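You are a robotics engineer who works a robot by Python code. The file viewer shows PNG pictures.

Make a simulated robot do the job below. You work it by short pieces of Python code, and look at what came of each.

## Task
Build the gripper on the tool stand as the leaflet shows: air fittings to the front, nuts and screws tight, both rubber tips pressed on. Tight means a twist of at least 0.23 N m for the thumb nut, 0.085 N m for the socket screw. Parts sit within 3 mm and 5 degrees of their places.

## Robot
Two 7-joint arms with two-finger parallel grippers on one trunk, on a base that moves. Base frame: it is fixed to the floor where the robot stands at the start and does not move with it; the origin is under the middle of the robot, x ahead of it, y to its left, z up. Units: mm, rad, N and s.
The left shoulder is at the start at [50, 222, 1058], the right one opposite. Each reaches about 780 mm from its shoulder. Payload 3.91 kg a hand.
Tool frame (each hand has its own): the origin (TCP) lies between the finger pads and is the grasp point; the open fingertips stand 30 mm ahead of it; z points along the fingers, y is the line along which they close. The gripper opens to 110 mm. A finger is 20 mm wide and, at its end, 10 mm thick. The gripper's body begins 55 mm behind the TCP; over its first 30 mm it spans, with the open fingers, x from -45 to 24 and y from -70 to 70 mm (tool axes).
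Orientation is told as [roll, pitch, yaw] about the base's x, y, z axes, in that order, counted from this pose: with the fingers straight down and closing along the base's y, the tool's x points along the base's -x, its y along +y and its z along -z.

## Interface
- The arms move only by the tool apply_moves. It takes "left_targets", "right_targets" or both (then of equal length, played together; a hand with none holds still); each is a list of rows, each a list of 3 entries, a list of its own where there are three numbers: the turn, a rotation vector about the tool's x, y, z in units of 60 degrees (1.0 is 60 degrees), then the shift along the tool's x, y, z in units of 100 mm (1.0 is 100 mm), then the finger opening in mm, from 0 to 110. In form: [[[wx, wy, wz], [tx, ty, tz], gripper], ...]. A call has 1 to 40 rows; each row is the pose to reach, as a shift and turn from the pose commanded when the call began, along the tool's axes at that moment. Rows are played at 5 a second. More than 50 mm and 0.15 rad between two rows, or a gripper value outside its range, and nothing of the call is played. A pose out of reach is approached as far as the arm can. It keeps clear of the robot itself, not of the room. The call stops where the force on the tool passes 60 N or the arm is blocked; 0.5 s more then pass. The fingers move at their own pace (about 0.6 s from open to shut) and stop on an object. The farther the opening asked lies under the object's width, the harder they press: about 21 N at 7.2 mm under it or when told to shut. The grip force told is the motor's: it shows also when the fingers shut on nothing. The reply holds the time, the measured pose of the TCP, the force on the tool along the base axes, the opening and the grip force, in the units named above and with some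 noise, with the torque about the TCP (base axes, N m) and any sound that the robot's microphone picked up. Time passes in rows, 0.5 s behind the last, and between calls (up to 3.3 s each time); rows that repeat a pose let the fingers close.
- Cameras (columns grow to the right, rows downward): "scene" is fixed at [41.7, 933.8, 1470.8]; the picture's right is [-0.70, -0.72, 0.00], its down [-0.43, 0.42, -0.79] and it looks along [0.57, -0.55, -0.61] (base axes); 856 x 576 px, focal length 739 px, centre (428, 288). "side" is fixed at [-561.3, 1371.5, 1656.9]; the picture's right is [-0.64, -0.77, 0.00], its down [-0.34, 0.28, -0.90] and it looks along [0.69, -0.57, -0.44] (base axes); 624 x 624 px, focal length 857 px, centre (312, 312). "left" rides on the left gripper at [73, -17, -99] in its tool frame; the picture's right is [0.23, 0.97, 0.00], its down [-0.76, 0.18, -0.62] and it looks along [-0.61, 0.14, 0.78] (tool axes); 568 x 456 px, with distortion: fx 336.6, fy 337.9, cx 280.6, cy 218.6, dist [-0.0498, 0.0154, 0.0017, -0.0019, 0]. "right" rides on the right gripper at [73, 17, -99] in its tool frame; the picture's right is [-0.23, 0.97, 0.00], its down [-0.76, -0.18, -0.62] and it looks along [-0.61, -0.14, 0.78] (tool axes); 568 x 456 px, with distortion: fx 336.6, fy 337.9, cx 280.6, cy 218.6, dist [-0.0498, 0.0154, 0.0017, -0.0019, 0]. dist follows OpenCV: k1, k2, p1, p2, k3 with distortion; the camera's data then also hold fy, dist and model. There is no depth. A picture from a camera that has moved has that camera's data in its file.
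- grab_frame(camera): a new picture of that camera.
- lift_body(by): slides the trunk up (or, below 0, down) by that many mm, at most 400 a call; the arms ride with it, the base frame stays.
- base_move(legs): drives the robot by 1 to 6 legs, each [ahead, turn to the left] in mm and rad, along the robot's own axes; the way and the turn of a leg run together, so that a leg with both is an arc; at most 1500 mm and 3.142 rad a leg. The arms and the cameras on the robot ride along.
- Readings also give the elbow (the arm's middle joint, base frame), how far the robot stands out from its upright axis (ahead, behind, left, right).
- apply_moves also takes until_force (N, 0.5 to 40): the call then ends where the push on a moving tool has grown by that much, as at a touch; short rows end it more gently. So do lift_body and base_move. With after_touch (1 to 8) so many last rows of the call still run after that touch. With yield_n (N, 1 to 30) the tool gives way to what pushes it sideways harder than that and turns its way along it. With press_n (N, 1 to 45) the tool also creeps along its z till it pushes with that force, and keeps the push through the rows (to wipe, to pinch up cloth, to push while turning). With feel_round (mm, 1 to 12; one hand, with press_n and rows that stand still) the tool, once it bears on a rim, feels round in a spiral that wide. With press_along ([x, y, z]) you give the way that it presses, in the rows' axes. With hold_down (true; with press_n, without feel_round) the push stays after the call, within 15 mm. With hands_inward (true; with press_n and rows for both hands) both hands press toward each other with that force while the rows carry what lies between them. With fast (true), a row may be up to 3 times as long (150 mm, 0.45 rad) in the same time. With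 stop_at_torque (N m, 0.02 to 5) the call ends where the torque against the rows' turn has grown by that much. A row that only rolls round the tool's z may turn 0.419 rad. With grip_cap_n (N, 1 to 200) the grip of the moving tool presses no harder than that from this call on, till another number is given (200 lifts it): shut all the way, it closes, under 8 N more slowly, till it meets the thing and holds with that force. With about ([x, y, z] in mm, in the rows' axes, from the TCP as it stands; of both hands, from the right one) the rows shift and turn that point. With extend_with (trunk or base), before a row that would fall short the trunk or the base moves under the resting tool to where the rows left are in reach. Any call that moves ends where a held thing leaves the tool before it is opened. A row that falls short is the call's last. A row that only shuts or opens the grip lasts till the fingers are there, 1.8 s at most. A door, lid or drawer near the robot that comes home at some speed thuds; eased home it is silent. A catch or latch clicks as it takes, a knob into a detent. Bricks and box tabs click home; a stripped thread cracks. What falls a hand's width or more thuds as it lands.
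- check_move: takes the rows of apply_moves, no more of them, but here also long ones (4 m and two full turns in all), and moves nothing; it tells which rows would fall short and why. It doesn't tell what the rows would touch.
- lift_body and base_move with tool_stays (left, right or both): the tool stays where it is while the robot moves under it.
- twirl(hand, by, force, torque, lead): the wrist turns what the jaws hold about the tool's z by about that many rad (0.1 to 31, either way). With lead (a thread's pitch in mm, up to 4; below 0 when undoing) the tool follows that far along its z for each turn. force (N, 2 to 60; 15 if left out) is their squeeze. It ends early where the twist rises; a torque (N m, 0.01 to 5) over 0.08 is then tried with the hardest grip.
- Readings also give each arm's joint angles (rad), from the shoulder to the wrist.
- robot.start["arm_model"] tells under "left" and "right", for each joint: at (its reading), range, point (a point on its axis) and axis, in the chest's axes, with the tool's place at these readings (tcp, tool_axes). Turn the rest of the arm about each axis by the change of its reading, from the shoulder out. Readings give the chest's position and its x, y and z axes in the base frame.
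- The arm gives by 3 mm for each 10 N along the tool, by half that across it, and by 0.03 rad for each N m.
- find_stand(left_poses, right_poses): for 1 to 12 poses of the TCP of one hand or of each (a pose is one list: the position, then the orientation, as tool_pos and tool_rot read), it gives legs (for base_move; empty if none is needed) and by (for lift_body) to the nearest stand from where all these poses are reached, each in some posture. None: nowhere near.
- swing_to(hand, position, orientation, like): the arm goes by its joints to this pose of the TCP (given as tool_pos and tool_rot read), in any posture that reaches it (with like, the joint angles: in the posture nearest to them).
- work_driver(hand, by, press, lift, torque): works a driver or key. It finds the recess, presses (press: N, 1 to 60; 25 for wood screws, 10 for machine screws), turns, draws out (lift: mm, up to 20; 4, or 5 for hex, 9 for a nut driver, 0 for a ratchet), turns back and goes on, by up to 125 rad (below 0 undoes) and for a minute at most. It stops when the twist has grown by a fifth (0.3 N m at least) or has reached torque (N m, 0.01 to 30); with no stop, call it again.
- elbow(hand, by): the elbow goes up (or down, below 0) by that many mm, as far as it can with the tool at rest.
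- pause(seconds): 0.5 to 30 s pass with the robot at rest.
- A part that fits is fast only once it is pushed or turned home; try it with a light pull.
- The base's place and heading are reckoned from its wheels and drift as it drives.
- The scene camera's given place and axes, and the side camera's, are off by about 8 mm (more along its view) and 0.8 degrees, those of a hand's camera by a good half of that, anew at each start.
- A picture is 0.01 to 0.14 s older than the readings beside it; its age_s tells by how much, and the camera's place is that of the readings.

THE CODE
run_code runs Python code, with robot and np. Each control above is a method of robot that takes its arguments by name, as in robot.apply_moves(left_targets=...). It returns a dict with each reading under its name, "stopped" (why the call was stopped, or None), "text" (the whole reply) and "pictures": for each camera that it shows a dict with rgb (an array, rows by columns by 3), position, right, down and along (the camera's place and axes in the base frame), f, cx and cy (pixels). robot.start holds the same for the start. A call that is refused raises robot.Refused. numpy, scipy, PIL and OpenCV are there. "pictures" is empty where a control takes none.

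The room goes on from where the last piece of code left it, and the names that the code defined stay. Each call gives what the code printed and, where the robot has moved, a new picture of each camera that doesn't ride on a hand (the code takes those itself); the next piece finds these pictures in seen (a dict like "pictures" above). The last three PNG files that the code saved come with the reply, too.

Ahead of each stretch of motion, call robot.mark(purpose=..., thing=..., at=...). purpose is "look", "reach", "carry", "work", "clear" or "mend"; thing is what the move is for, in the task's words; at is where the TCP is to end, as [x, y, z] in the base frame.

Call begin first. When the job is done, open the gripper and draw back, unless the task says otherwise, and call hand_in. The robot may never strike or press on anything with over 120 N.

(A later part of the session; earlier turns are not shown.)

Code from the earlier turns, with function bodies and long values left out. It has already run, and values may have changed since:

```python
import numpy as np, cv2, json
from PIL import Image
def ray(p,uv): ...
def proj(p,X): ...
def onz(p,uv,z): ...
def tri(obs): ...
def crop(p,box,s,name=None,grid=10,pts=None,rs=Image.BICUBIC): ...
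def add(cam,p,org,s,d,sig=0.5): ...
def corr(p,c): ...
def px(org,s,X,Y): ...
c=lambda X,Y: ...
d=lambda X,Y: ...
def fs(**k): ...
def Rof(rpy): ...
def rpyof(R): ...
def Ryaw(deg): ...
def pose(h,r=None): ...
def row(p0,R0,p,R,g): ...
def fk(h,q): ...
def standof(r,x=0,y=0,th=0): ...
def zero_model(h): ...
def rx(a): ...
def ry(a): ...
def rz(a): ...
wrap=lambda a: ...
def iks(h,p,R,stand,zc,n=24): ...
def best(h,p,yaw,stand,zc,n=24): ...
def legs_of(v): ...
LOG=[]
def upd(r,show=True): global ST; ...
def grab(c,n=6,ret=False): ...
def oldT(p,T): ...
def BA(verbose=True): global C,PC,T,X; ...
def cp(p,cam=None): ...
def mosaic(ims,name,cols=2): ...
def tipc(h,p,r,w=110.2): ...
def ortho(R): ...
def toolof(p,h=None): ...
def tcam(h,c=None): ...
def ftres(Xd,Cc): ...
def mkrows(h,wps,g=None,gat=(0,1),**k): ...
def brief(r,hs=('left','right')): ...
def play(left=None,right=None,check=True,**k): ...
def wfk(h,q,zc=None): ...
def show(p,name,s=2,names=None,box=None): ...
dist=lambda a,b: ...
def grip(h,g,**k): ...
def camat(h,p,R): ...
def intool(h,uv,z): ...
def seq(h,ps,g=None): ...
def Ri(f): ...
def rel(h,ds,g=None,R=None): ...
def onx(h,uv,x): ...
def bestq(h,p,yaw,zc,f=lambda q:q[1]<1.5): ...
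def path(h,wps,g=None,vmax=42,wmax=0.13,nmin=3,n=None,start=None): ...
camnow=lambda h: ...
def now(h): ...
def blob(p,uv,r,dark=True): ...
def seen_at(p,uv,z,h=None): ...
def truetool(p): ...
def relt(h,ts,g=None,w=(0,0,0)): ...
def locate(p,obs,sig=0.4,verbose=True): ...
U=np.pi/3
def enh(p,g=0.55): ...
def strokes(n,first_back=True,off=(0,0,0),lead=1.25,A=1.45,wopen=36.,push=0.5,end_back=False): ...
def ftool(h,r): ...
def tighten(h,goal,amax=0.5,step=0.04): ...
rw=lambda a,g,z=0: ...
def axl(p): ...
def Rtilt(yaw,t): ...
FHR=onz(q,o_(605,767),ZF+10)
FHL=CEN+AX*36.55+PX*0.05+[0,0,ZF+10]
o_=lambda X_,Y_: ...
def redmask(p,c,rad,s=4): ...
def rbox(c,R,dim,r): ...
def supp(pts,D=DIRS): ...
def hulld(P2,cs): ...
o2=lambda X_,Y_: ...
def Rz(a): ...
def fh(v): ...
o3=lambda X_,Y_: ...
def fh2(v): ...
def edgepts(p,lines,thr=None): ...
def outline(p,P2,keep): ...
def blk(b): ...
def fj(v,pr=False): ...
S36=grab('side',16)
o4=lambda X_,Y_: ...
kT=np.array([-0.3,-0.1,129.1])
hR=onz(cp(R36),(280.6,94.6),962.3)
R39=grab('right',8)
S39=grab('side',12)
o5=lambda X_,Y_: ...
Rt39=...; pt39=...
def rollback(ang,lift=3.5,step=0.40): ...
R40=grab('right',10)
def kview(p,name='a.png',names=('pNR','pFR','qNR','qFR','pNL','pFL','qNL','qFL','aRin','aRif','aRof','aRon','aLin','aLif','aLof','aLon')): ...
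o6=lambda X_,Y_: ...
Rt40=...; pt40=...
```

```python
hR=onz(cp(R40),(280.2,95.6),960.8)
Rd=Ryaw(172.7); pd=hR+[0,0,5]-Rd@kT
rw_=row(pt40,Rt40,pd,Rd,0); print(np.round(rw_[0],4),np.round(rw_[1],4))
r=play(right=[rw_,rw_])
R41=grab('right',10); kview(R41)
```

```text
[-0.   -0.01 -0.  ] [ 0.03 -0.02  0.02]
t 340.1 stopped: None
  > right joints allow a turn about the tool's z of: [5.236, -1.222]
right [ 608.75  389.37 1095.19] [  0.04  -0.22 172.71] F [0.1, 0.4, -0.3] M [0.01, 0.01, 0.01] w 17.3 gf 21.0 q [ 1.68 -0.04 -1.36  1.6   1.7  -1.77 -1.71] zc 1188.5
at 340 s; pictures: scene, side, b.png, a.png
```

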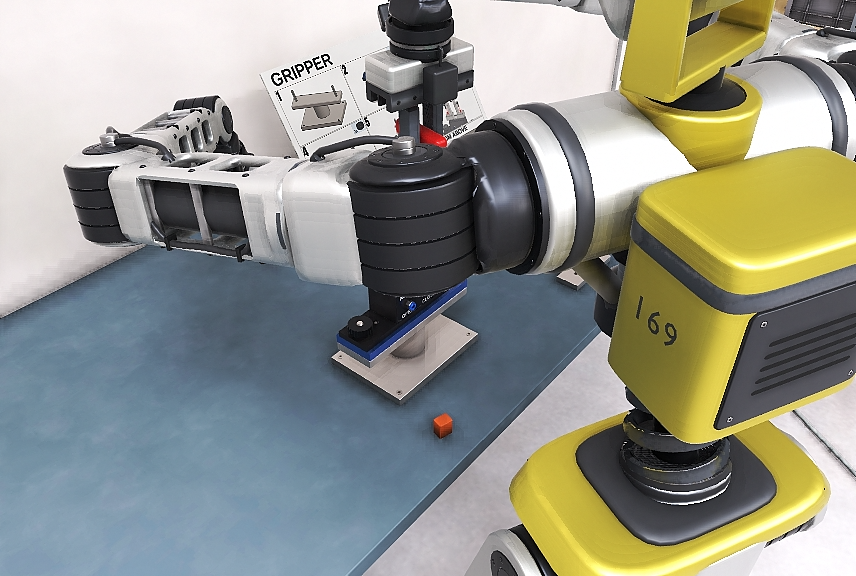

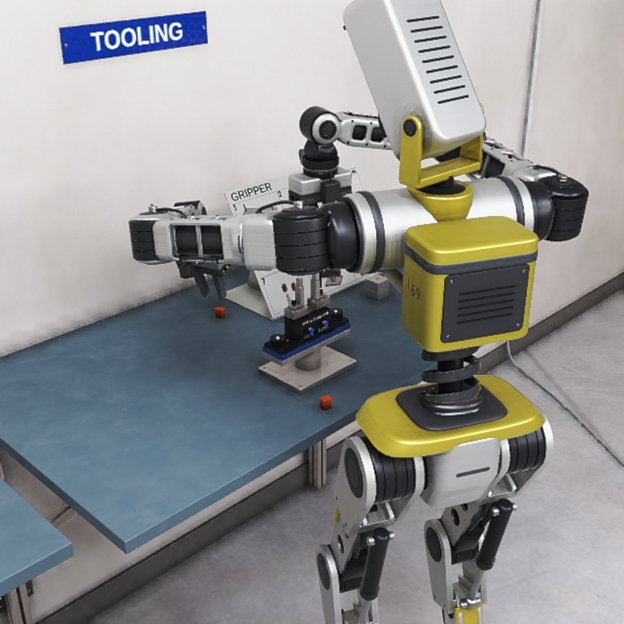

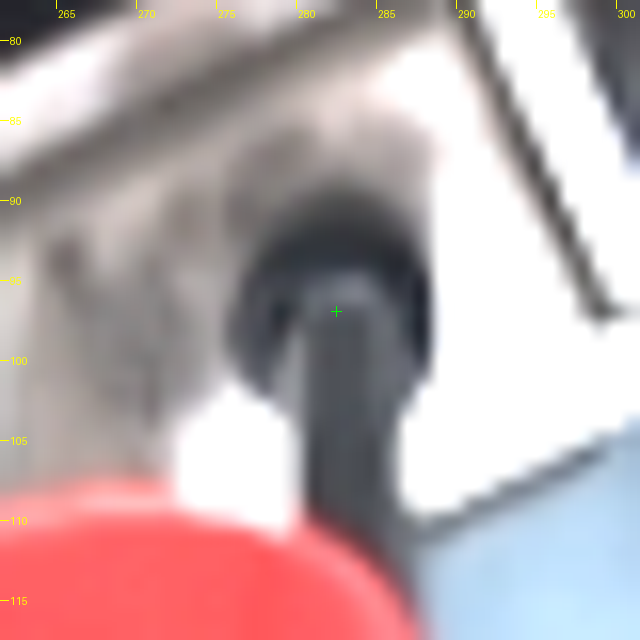

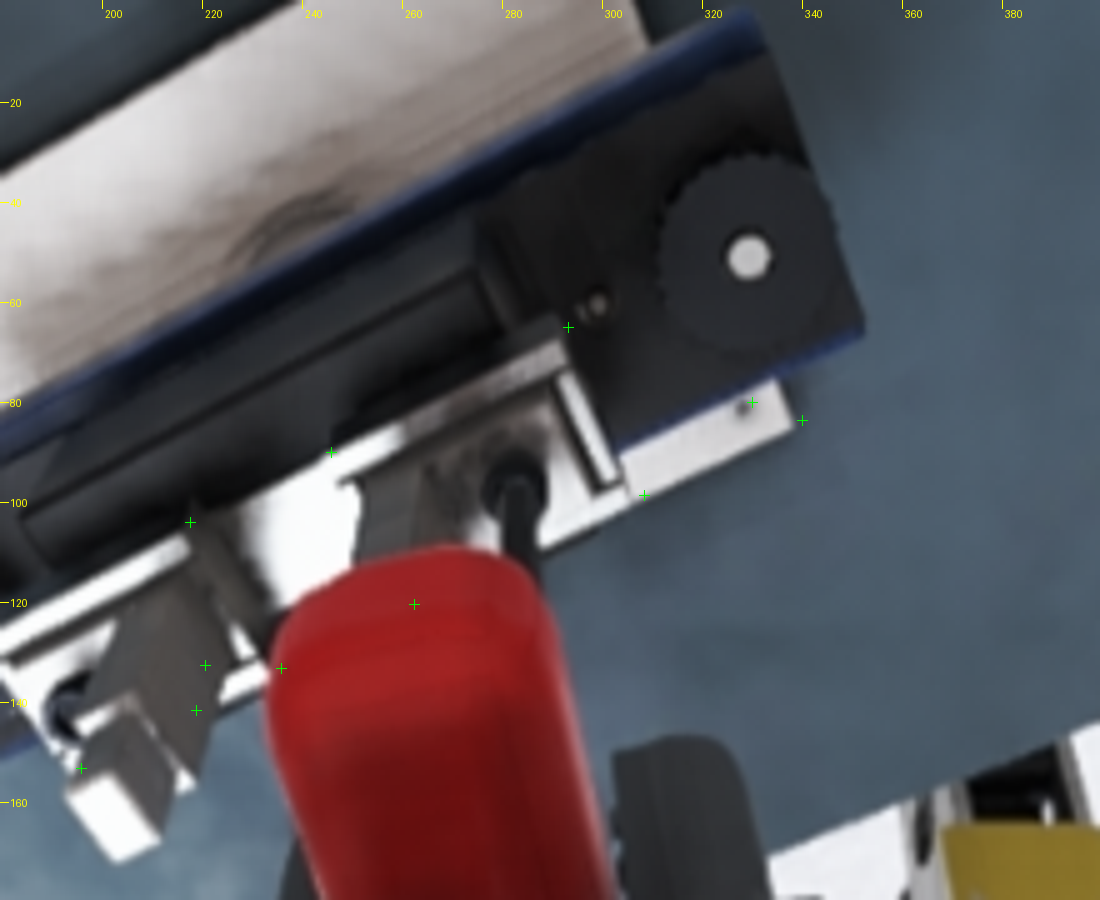

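```python
def drv(tq=0.16,by=60,press=10):
    t0=float(LOG[-1].split('\n')[0].split(':')[1]) if LOG[-1].startswith('clock') else 0
    r=upd(robot.work_driver(hand='right',by=by,press=press,lift=5,torque=tq),False); brief(r,['right'])
    p_,R_=now('right'); print('tip',axl(p_+R_@kT)); return r
def sview(c=(320,288),pts=None):
    S_=grab('side',16); q=dict(S_); q['rgb']=np.clip((S_['rgb']/255.)**0.7*255,0,255).astype(np.uint8)
    crop(q,(280,270,335,315),16,'c.png',10,pts=[np.ravel(proj(cp(S_),p_)) for p_ in (pts or [FHR+[0,0,5],FHL+[0,0,5]])]); return S_
robot.mark(purpose='work',thing='socket screw',at=[608.7,389,1084])
r=drv(); R42=grab('right',10); kview(R42); S42=sview()
```

```text
t 386.0 stopped: the bit has found no recess
  > left_mean force: [-0.13, -0.08, -0.02]
  > right_mean force: [-0.51, -0.54, 4.03]
  > turned: 0.0
  > stopped: the bit has found no recess
right [ 608.51  388.1  1088.35] [ -0.16   0.08 171.59] F [-0.8, -0.9, 4.8] M [-0.06, 0.07, 0.0] w 17.3 gf 20.7 q [ 1.69 -0.04 -1.37  1.61  1.7  -1.76 -1.69] zc 1184.1
tip [-36.44  -0.03 959.25]
at 386 s; pictures: scene, side, b.png, a.png, c.png
```

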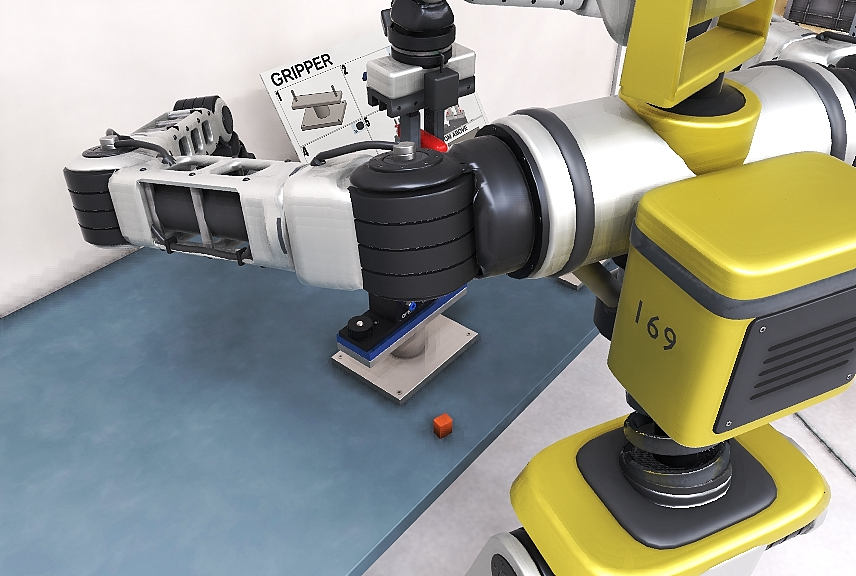

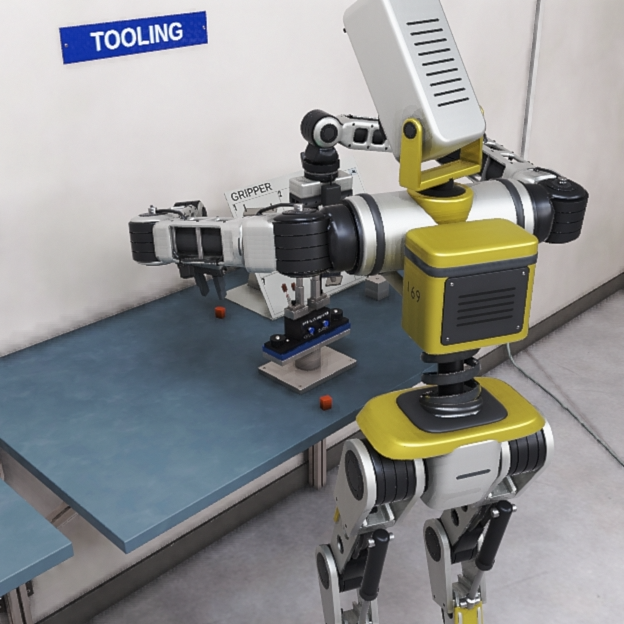

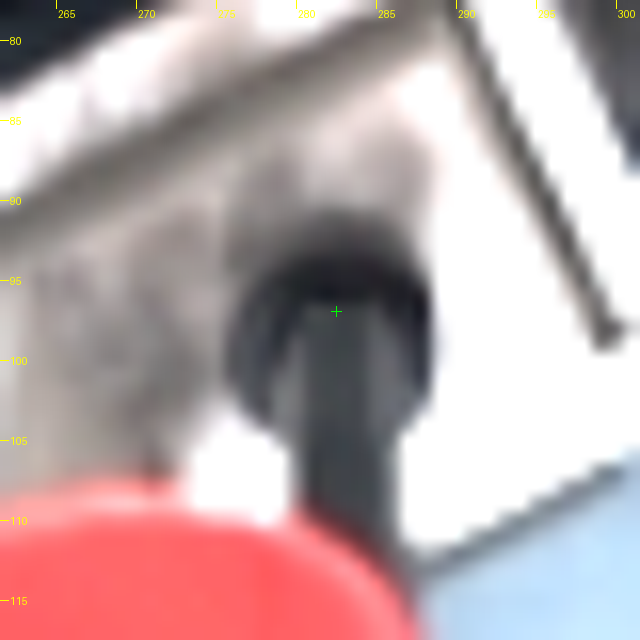

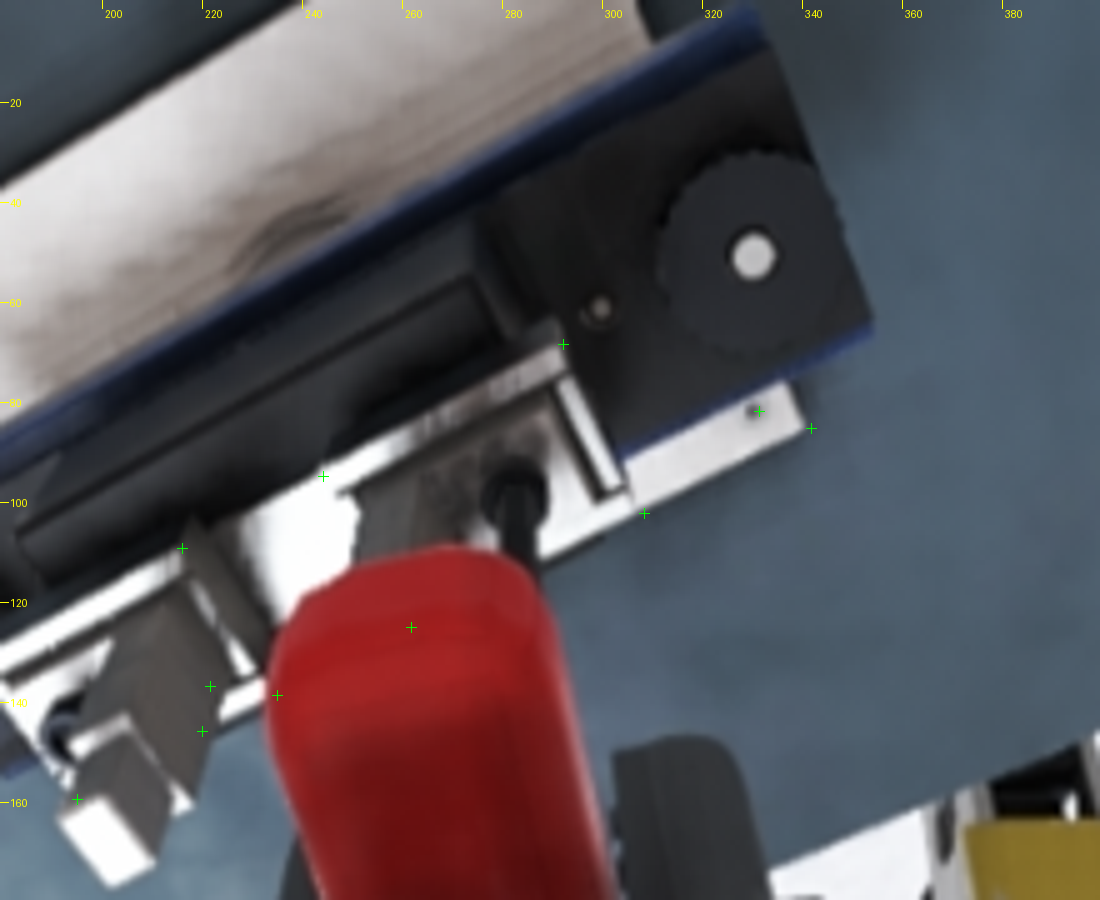

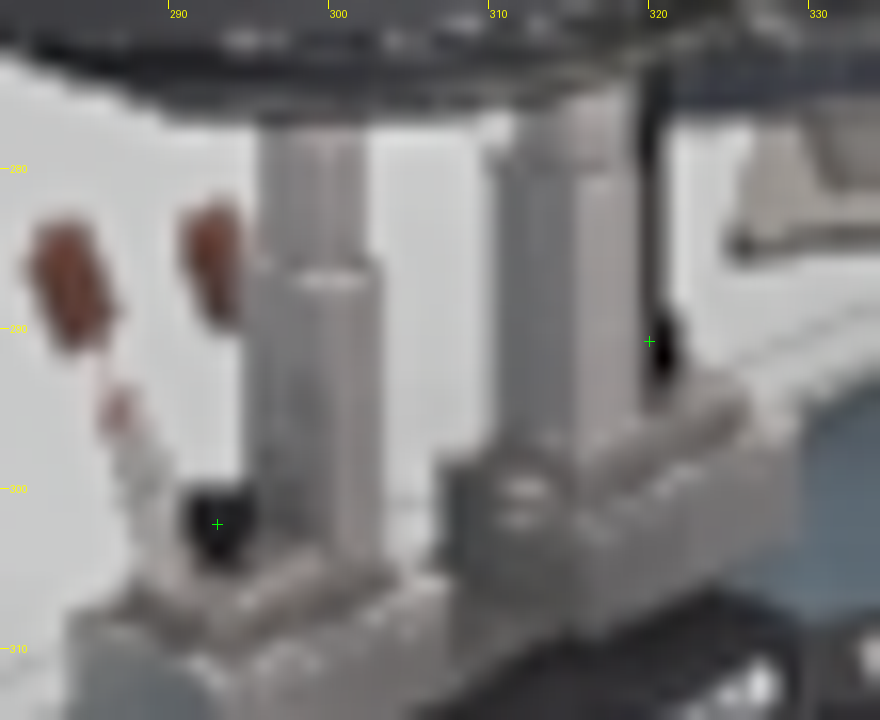

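```python
def stroke(ang,step=0.25,press=6,tq=0.09,pre=0):
    n=int(np.ceil(abs(ang)/step))+1
    v=np.r_[0.5,np.ones(n-2),0.5]; a=np.cumsum(v)/v.sum()*ang
    rows_=[rw(0,0)]*pre+[rw(float(x),0) for x in a]
    r=play(right=rows_,press_n=press,stop_at_torque=tq)
    p_,R_=now('right'); print('tip',axl(p_+R_@kT)); return r
robot.mark(purpose='work',thing='socket screw',at=[608.5,388.1,1087])
r=stroke(4*np.pi/3+0.1)
R43=grab('right',10); kview(R43); S43=sview()
```

```text
t 390.4 stopped: None
  > right joints allow a turn about the tool's z of: [1.047, -5.585]
right [ 608.05  388.82 1085.17] [  0.18   0.11 -74.45] F [-1.5, -0.6, 5.5] M [-0.11, 0.04, 0.04] w 17.3 gf 20.8 q [ 1.79 -0.02 -1.48  1.62  1.8  -1.64  2.58] zc 1184.2
tip [-36.16  -0.11 956.07]
at 390 s; pictures: scene, side, b.png, a.png, c.png
```

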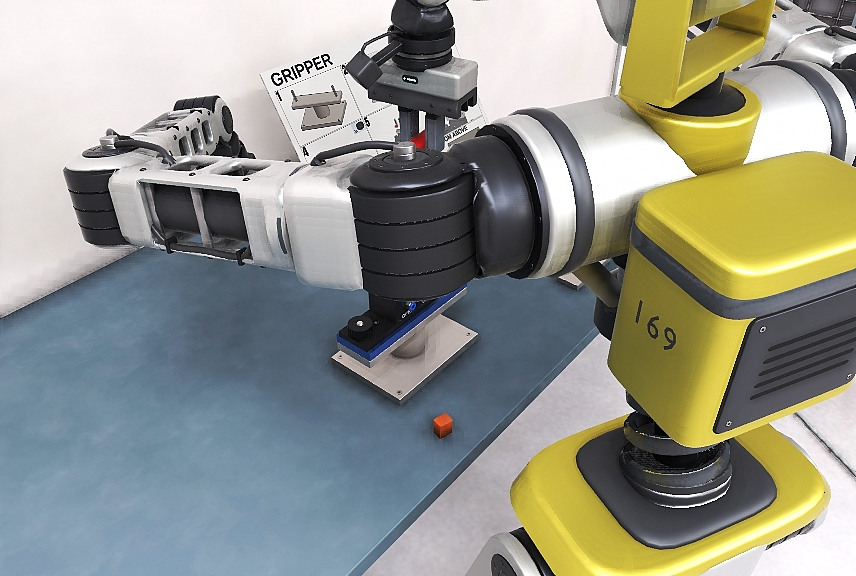

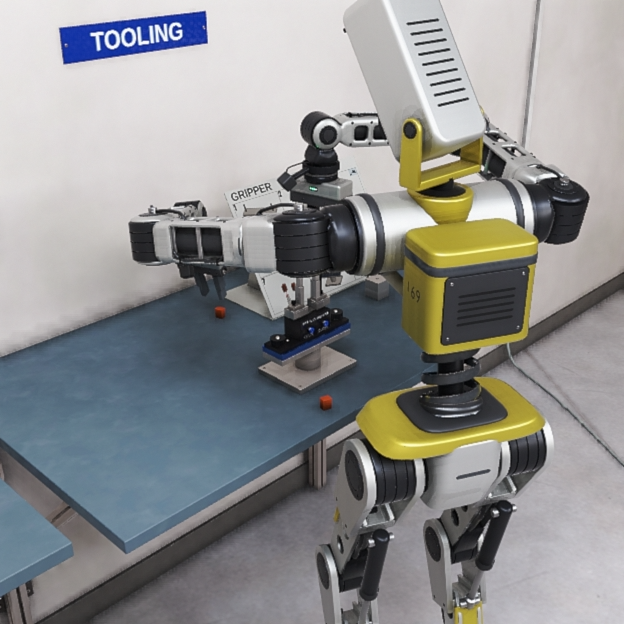

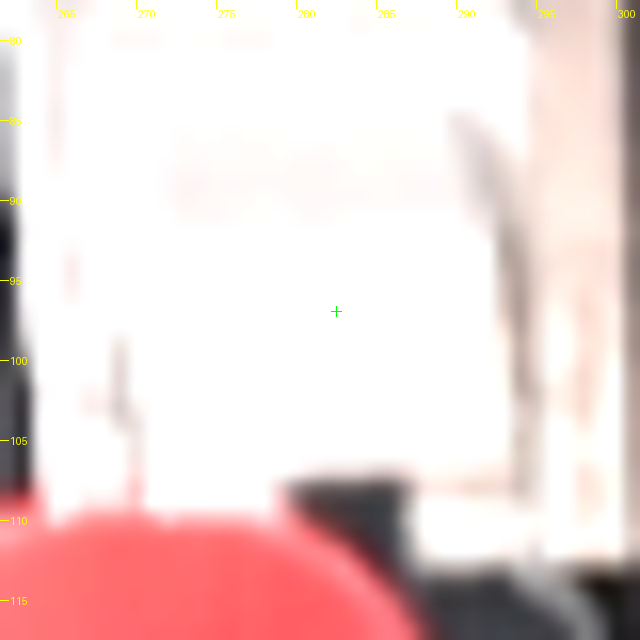

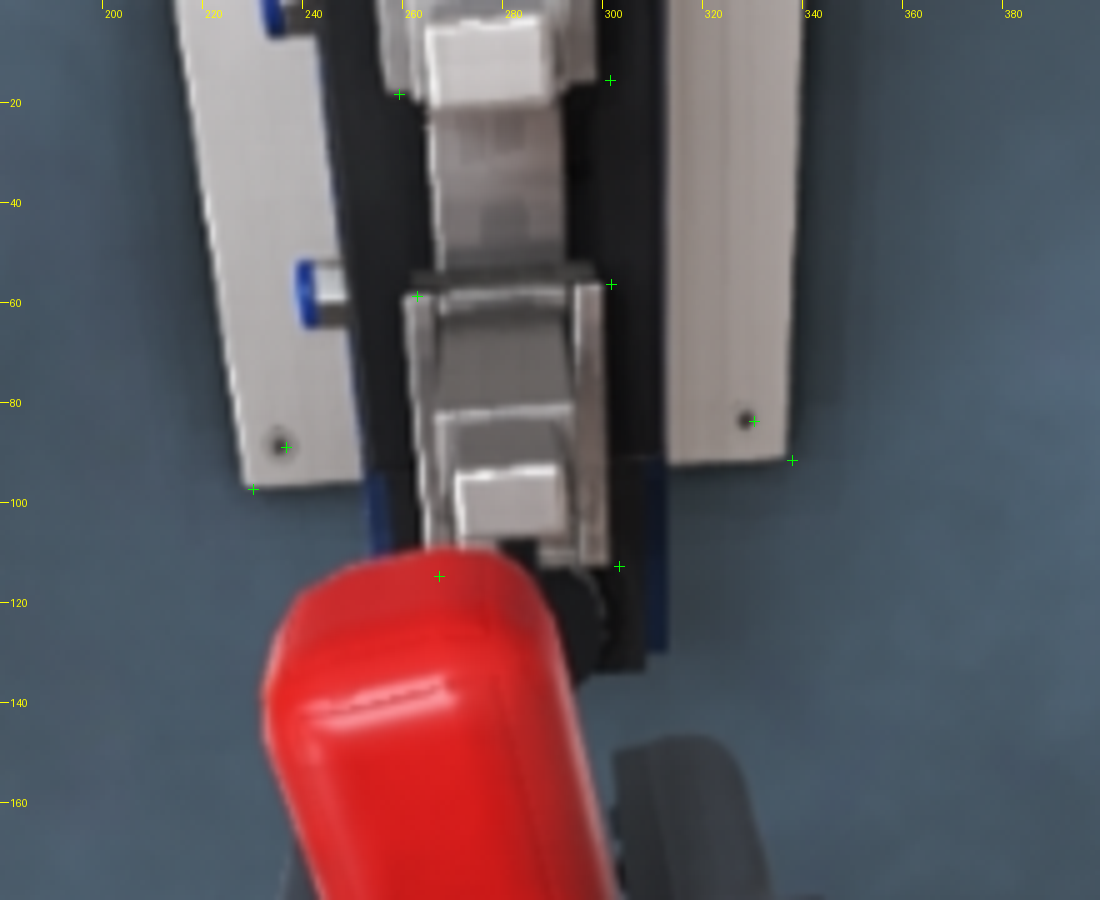

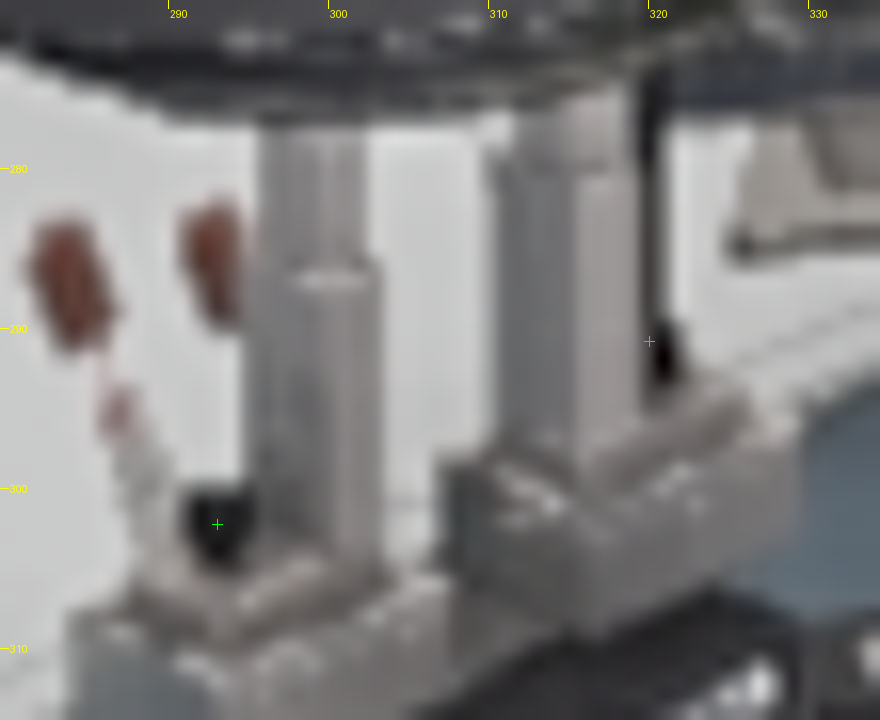

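```python
def topv(S_,u0,u1,v0,v1):
    g=S_['rgb'][v0:v1,u0:u1].astype(float).mean(2).mean(1); return g.round(0)
for n_,S_ in(('36',S36),('39',S39),('42',S42),('43',S43)): print(n_,topv(S_,321,323,285,296))
r=stroke(0.8,step=0.15,tq=0.12)
S44=sview(); print(topv(S44,321,323,285,296))
```

```text
36 [179. 183. 184. 109.  46.  39.  41.  46.  60.  85.  77.]
39 [102. 102. 106. 119.  72.  43.  38.  28.  45.  74.  76.]
42 [137. 137. 138. 134.  87.  46.  39.  27.  41.  65.  77.]
43 [138. 138. 138. 138. 123.  62.  40.  26.  26.  56.  75.]
t 392.3 stopped: None
  > right joints allow a turn about the tool's z of: [0.175, -6.283]
right [ 608.39  388.93 1085.08] [  -0.2     0.78 -120.39] F [0.0, 0.5, 7.2] M [0.11, 0.06, -0.03] w 17.3 gf 21.1 q [ 2.4  -0.15 -2.08  1.62  2.5  -1.08  3.03] zc 1184.1
tip [-34.58   0.34 955.99]
[137. 137. 138. 138. 124.  64.  40.  26.  27.  59.  79.]
at 392 s; pictures: scene, side, c.png
```

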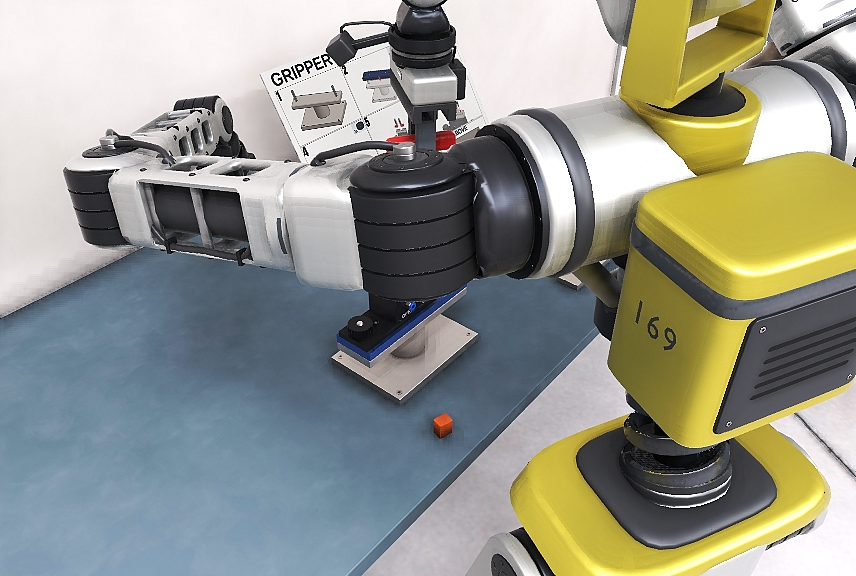

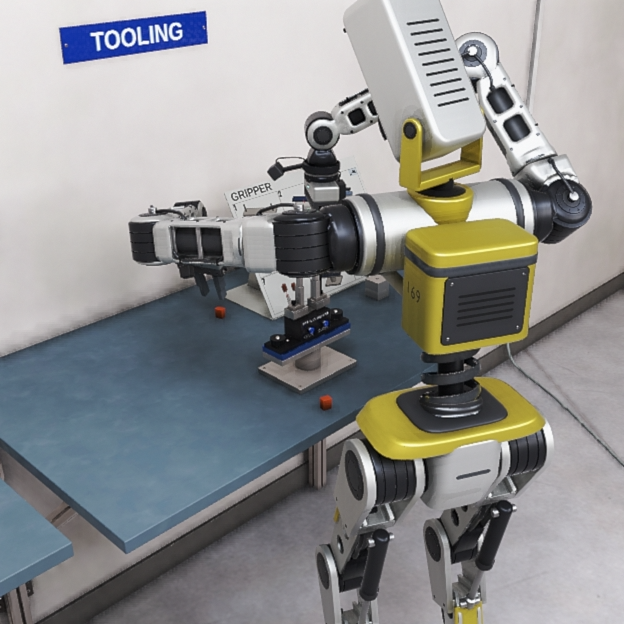

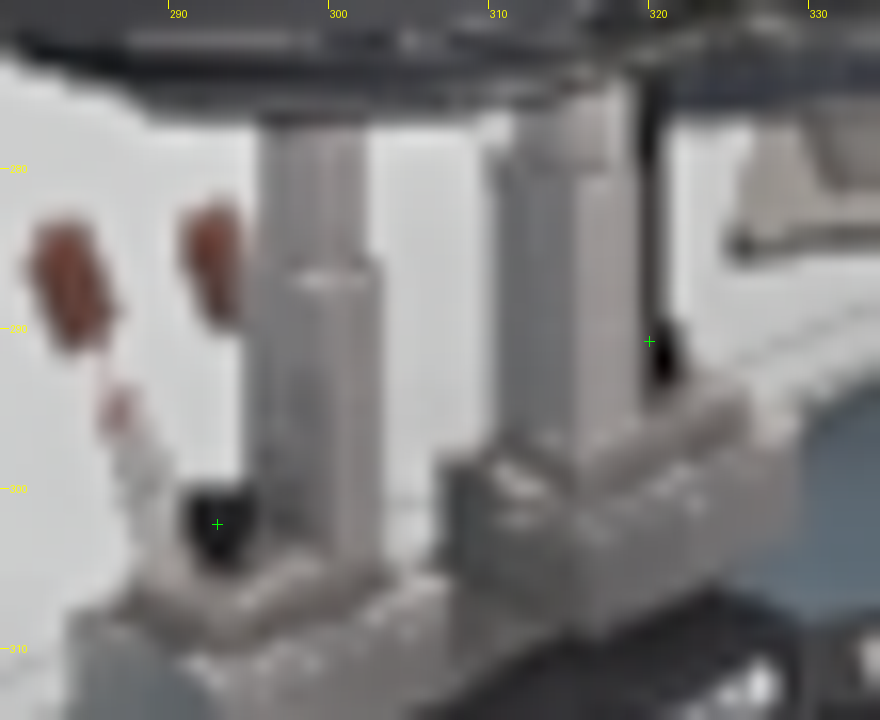

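```python
rb=rollback(-5*np.pi/3,lift=8.5); rb=[rw(0,0,-4.5)]+rb
r=play(right=rb)
R45=grab('right',10); kview(R45)
p_,R_=now('right'); print('tip',axl(p_+R_@kT))
```

```text
t 396.1 stopped: None
  > right joints allow a turn about the tool's z of: [5.411, -1.047]
right [ 609.08  388.22 1089.96] [ -0.27   0.09 179.94] F [-0.1, 0.1, -0.4] M [0.0, 0.03, 0.02] w 17.3 gf 20.4 q [ 1.8  -0.02 -1.48  1.61  1.8  -1.64 -1.86] zc 1184.2
tip [-36.13   0.54 960.87]
at 396 s; pictures: scene, side, b.png, a.png
```

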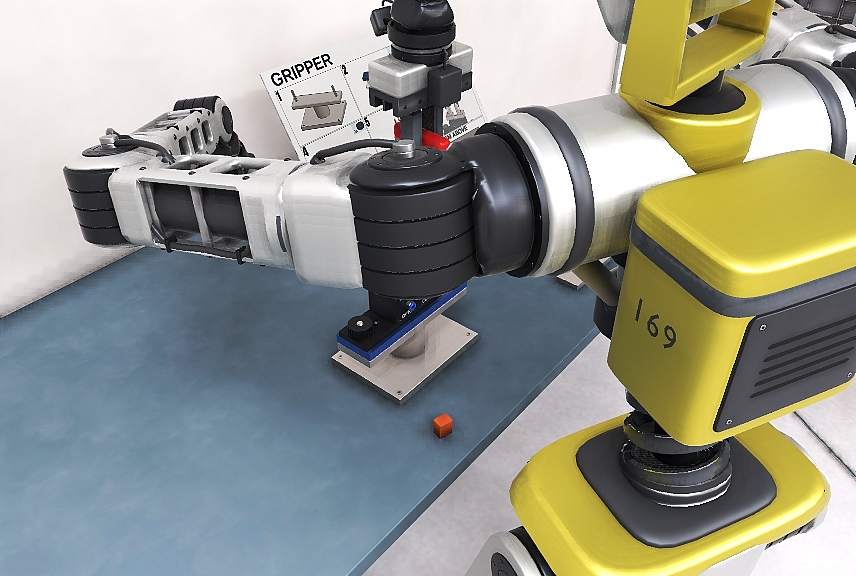

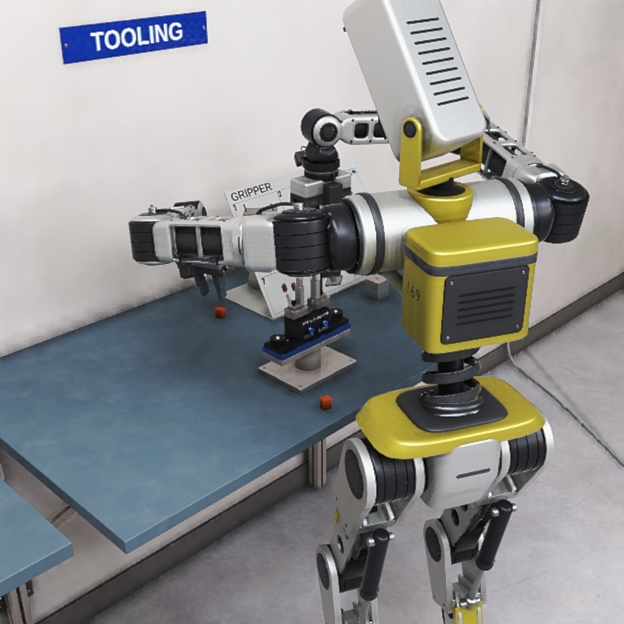

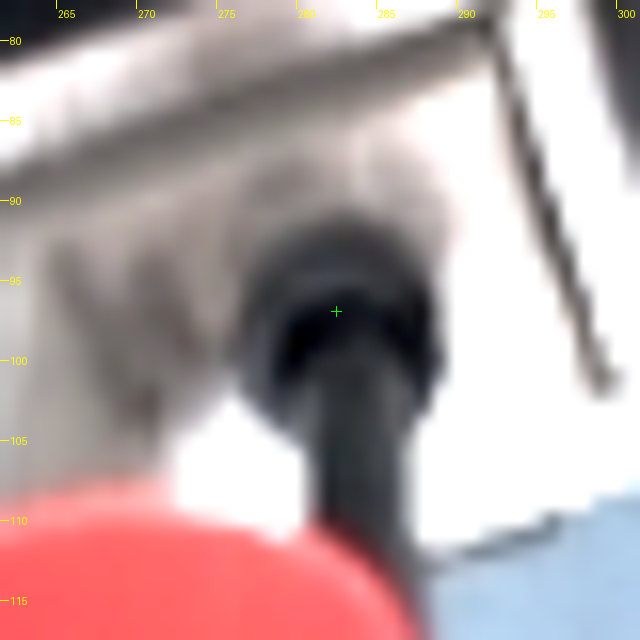

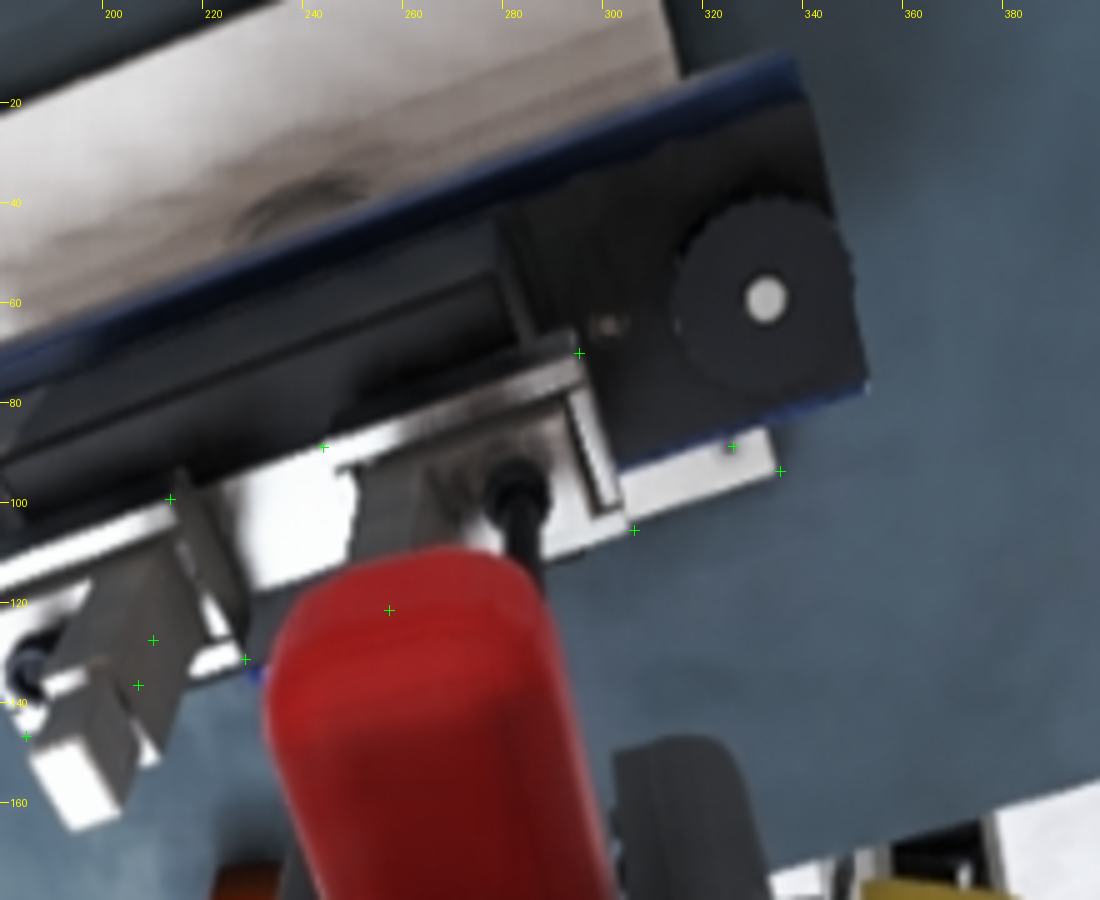

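```python
S45=sview(); print(topv(S45,321,323,285,296)); print(topv(S45,320,321,285,296),topv(S44,320,321,285,296))
a=crop(R41,(225,85,305,165),8,None,10); b=crop(R45,(225,85,305,165),8,None,10)
im=Image.new('RGB',(1280,640)); im.paste(a,(0,0)); im.paste(b,(640,0)); im.save('a.png')
```

```text
[81. 80. 78. 78. 77. 47. 41. 26. 26. 63. 83.]
[43. 43. 44. 45. 46. 43. 44. 43. 43. 50. 67.] [36. 36. 35. 35. 37. 40. 42. 40. 40. 50. 68.]
at 396 s; pictures: c.png, a.png
```

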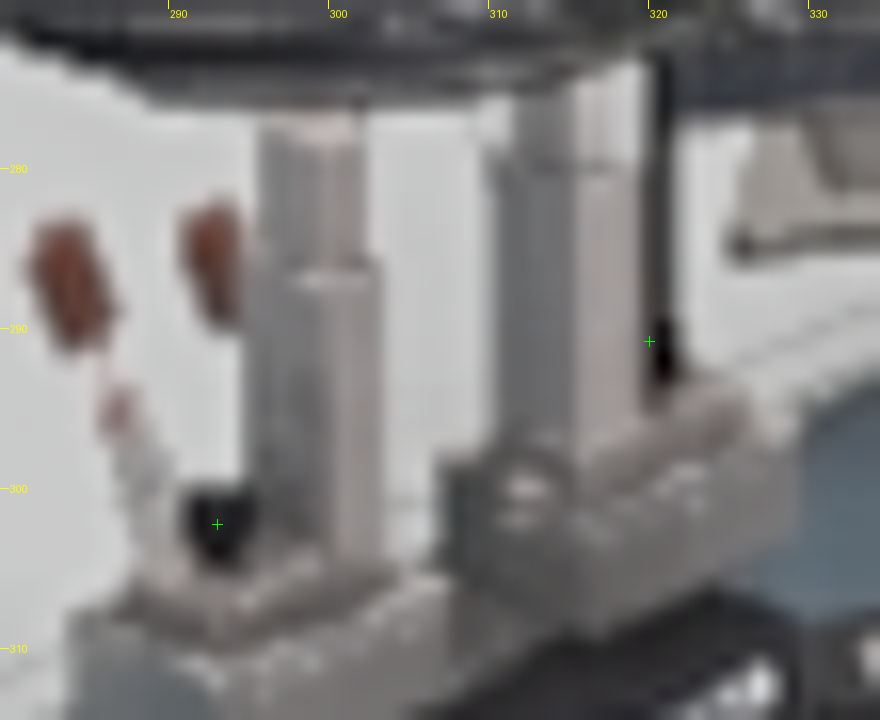

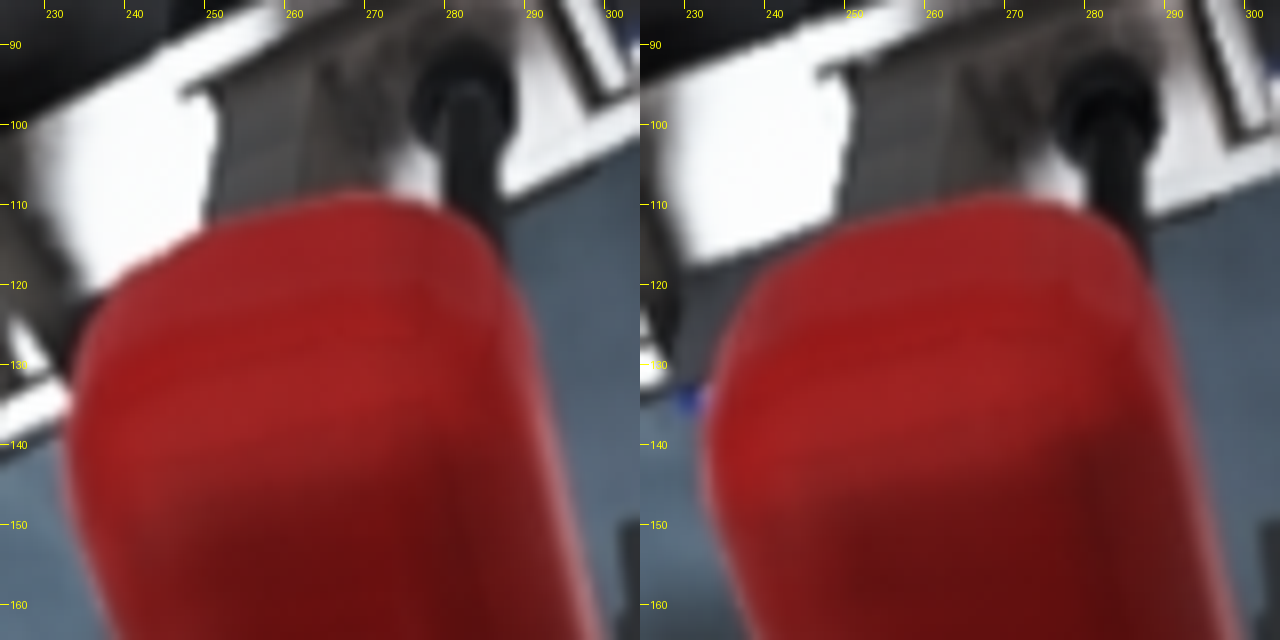

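```python
kT=intool('right',(283.4,101.0),129.0); print(kT)
def stroke(ang,step=0.145,press=6,tq=0.12,e=(0,0,0),pre=2):
    n=int(np.ceil(abs(ang)/step))+1
    v=np.r_[0.5,np.ones(n-2),0.5]; a=np.cumsum(v)/v.sum()*ang
    t=[float(x)/100 for x in e]
    rows_=[[[0,0,0],t,0.]]*pre+[[[0,0,float(x/U)],t,0.] for x in a]
    r=play(right=rows_,press_n=press,stop_at_torque=tq,about=[float(x) for x in kT])
    p_,R_=now('right'); print('tip',axl(p_+R_@kT)); return r
r=stroke(4*np.pi/3,e=(0.7,-0.5,0))
S46=sview(); print(topv(S46,321,323,285,296))
```

```text
[ -1.46   0.18 129.  ]
t 402.9 stopped: None
  > right joints allow a turn about the tool's z of: [1.222, -5.236]
right [ 605.69  389.05 1084.8 ] [  0.67   0.2  -60.19] F [-0.4, -0.3, 5.0] M [-0.09, -0.01, -0.01] w 17.3 gf 21.0 q [ 2.01 -0.02 -1.7   1.63  2.   -1.41  2.28] zc 1184.2
tip [-35.93  -0.78 955.81]
[122. 122. 122. 123. 119.  71.  40.  25.  24.  64.  90.]
at 403 s; pictures: scene, side, c.png
```

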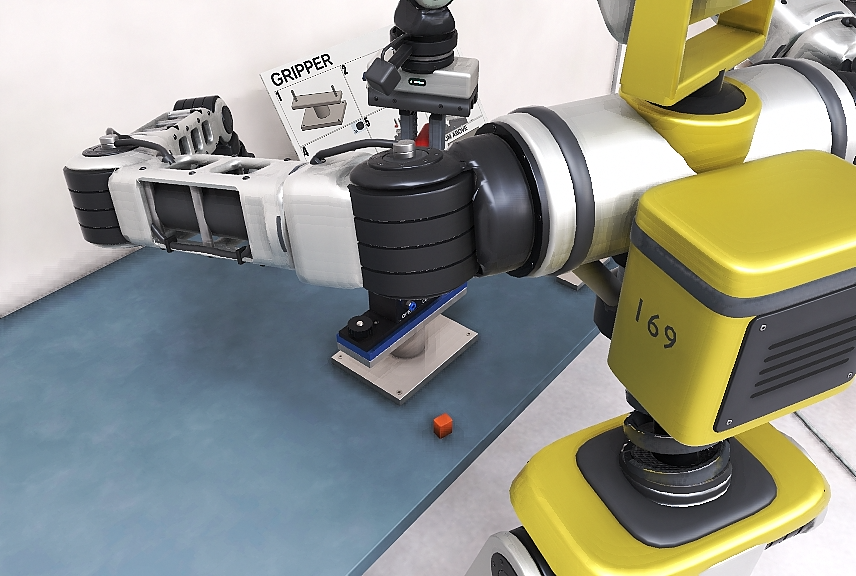

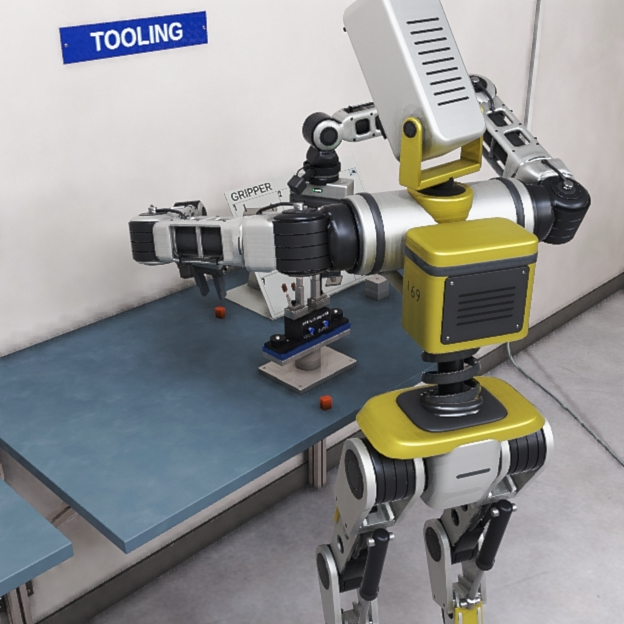

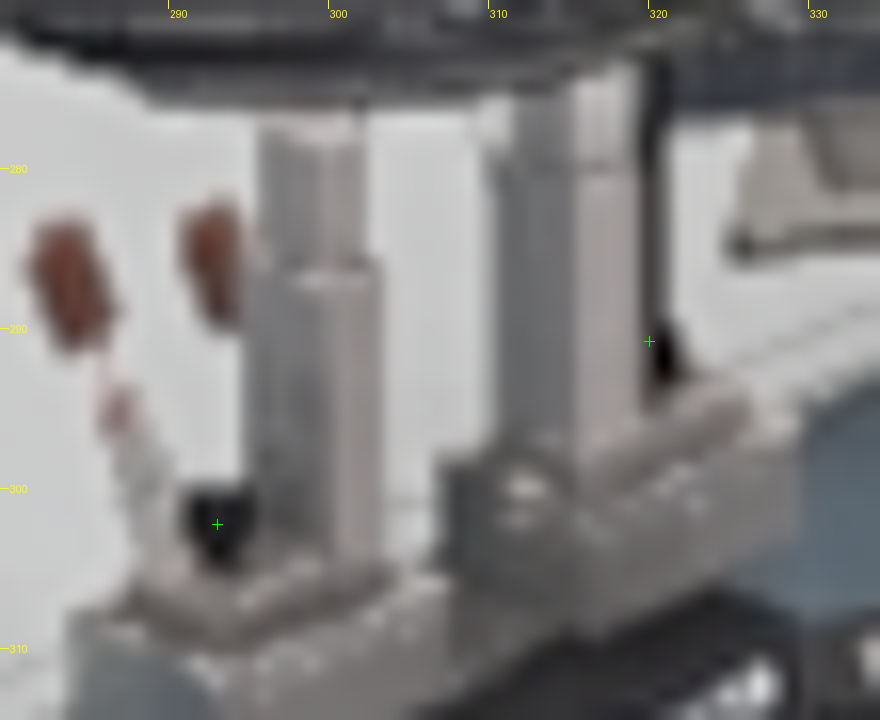

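```python
def back(ang=-4*np.pi/3,lift=9.5):
    rb=[rw(0,0,-lift/2)]+rollback(ang,lift=lift)
    r=play(right=rb,about=[float(x) for x in kT]); p_,R_=now('right'); print('tip',axl(p_+R_@kT)); return r
def tview(p,h=3,name='b.png'):
    q=dict(p); q['rgb']=np.clip((np.clip(p['rgb']-8.,0,255)/90.)**0.8*255,0,255).astype(np.uint8)
    return crop(q,(267,84,299,116),20,name,5,pts=[np.ravel(proj(tcam('right'),kT+[0,0,h]))])
r=back(); R47=grab('right',12); tview(R47)
```

```text
t 406.1 stopped: None
  > right joints allow a turn about the tool's z of: [5.411, -1.047]
right [ 608.88  389.81 1091.75] [  -0.35    0.2  -179.89] F [0.1, -0.6, -0.8] M [-0.02, -0.03, -0.02] w 17.3 gf 21.5 q [ 1.71 -0.03 -1.39  1.61  1.72 -1.74 -1.84] zc 1184.0
tip [-34.54  -0.43 962.75]
at 406 s; pictures: scene, side, b.png
```

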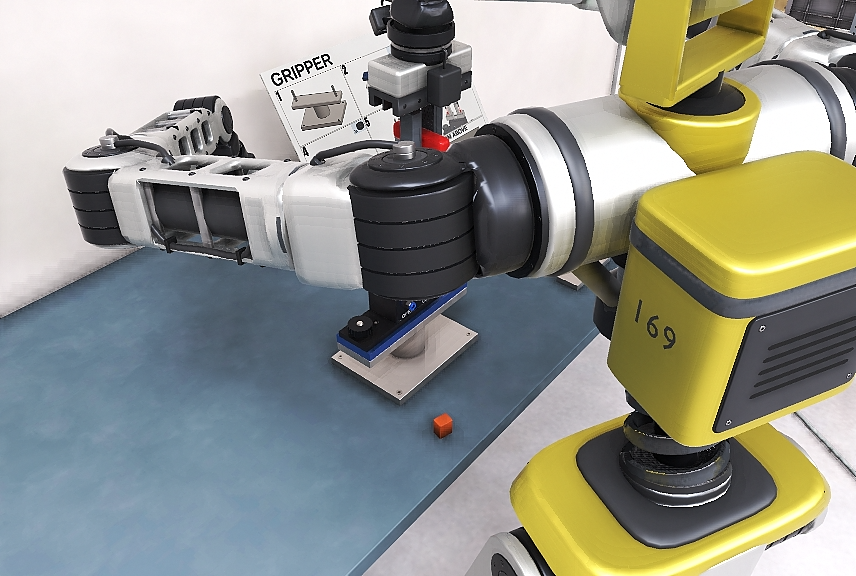

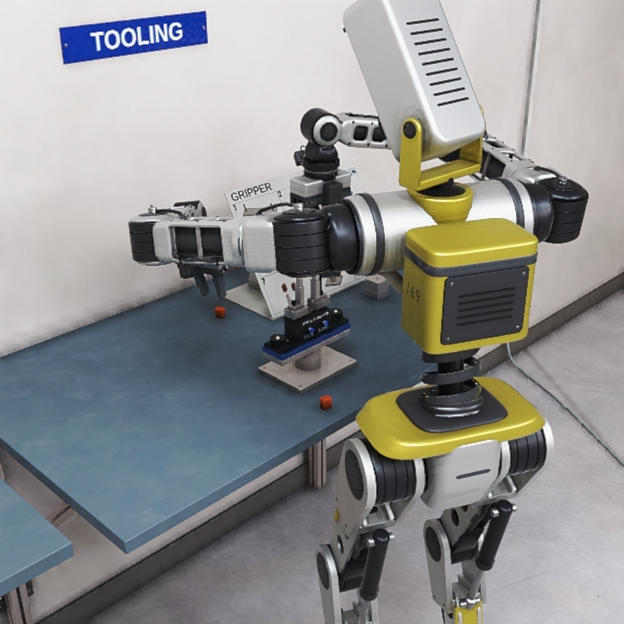

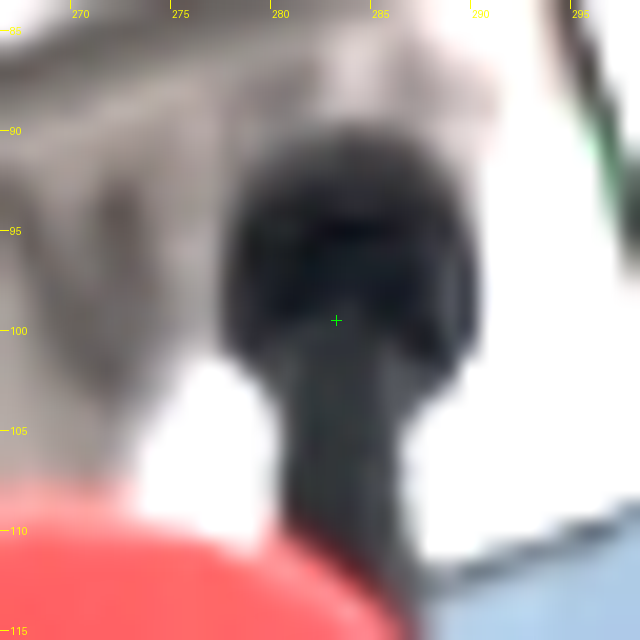

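```python
kT=intool('right',(283.3,101.3),129.0)
e=intool('right',(284.0,98.5),133.3)-kT; print(e)
r=stroke(4*np.pi/3,e=(e[0],e[1],1.5))
S48=sview(); print(topv(S48,321,323,285,296))
```

```text
[0.35 0.64 4.3 ]
t 413.0 stopped: None
  > right joints allow a turn about the tool's z of: [0.698, -5.236]
right [ 605.48  391.16 1083.94] [  0.72  -0.   -60.05] F [0.7, -0.5, 0.0] M [-0.08, -0.04, 0.01] w 17.3 gf 20.8 q [ 1.83 -0.01 -1.52  1.64  1.83 -1.59  2.34] zc 1183.9
tip [-34.38  -0.52 954.96]
[123. 123. 123. 124. 120.  70.  40.  27.  23.  48.  73.]
at 413 s; pictures: scene, side, c.png
```

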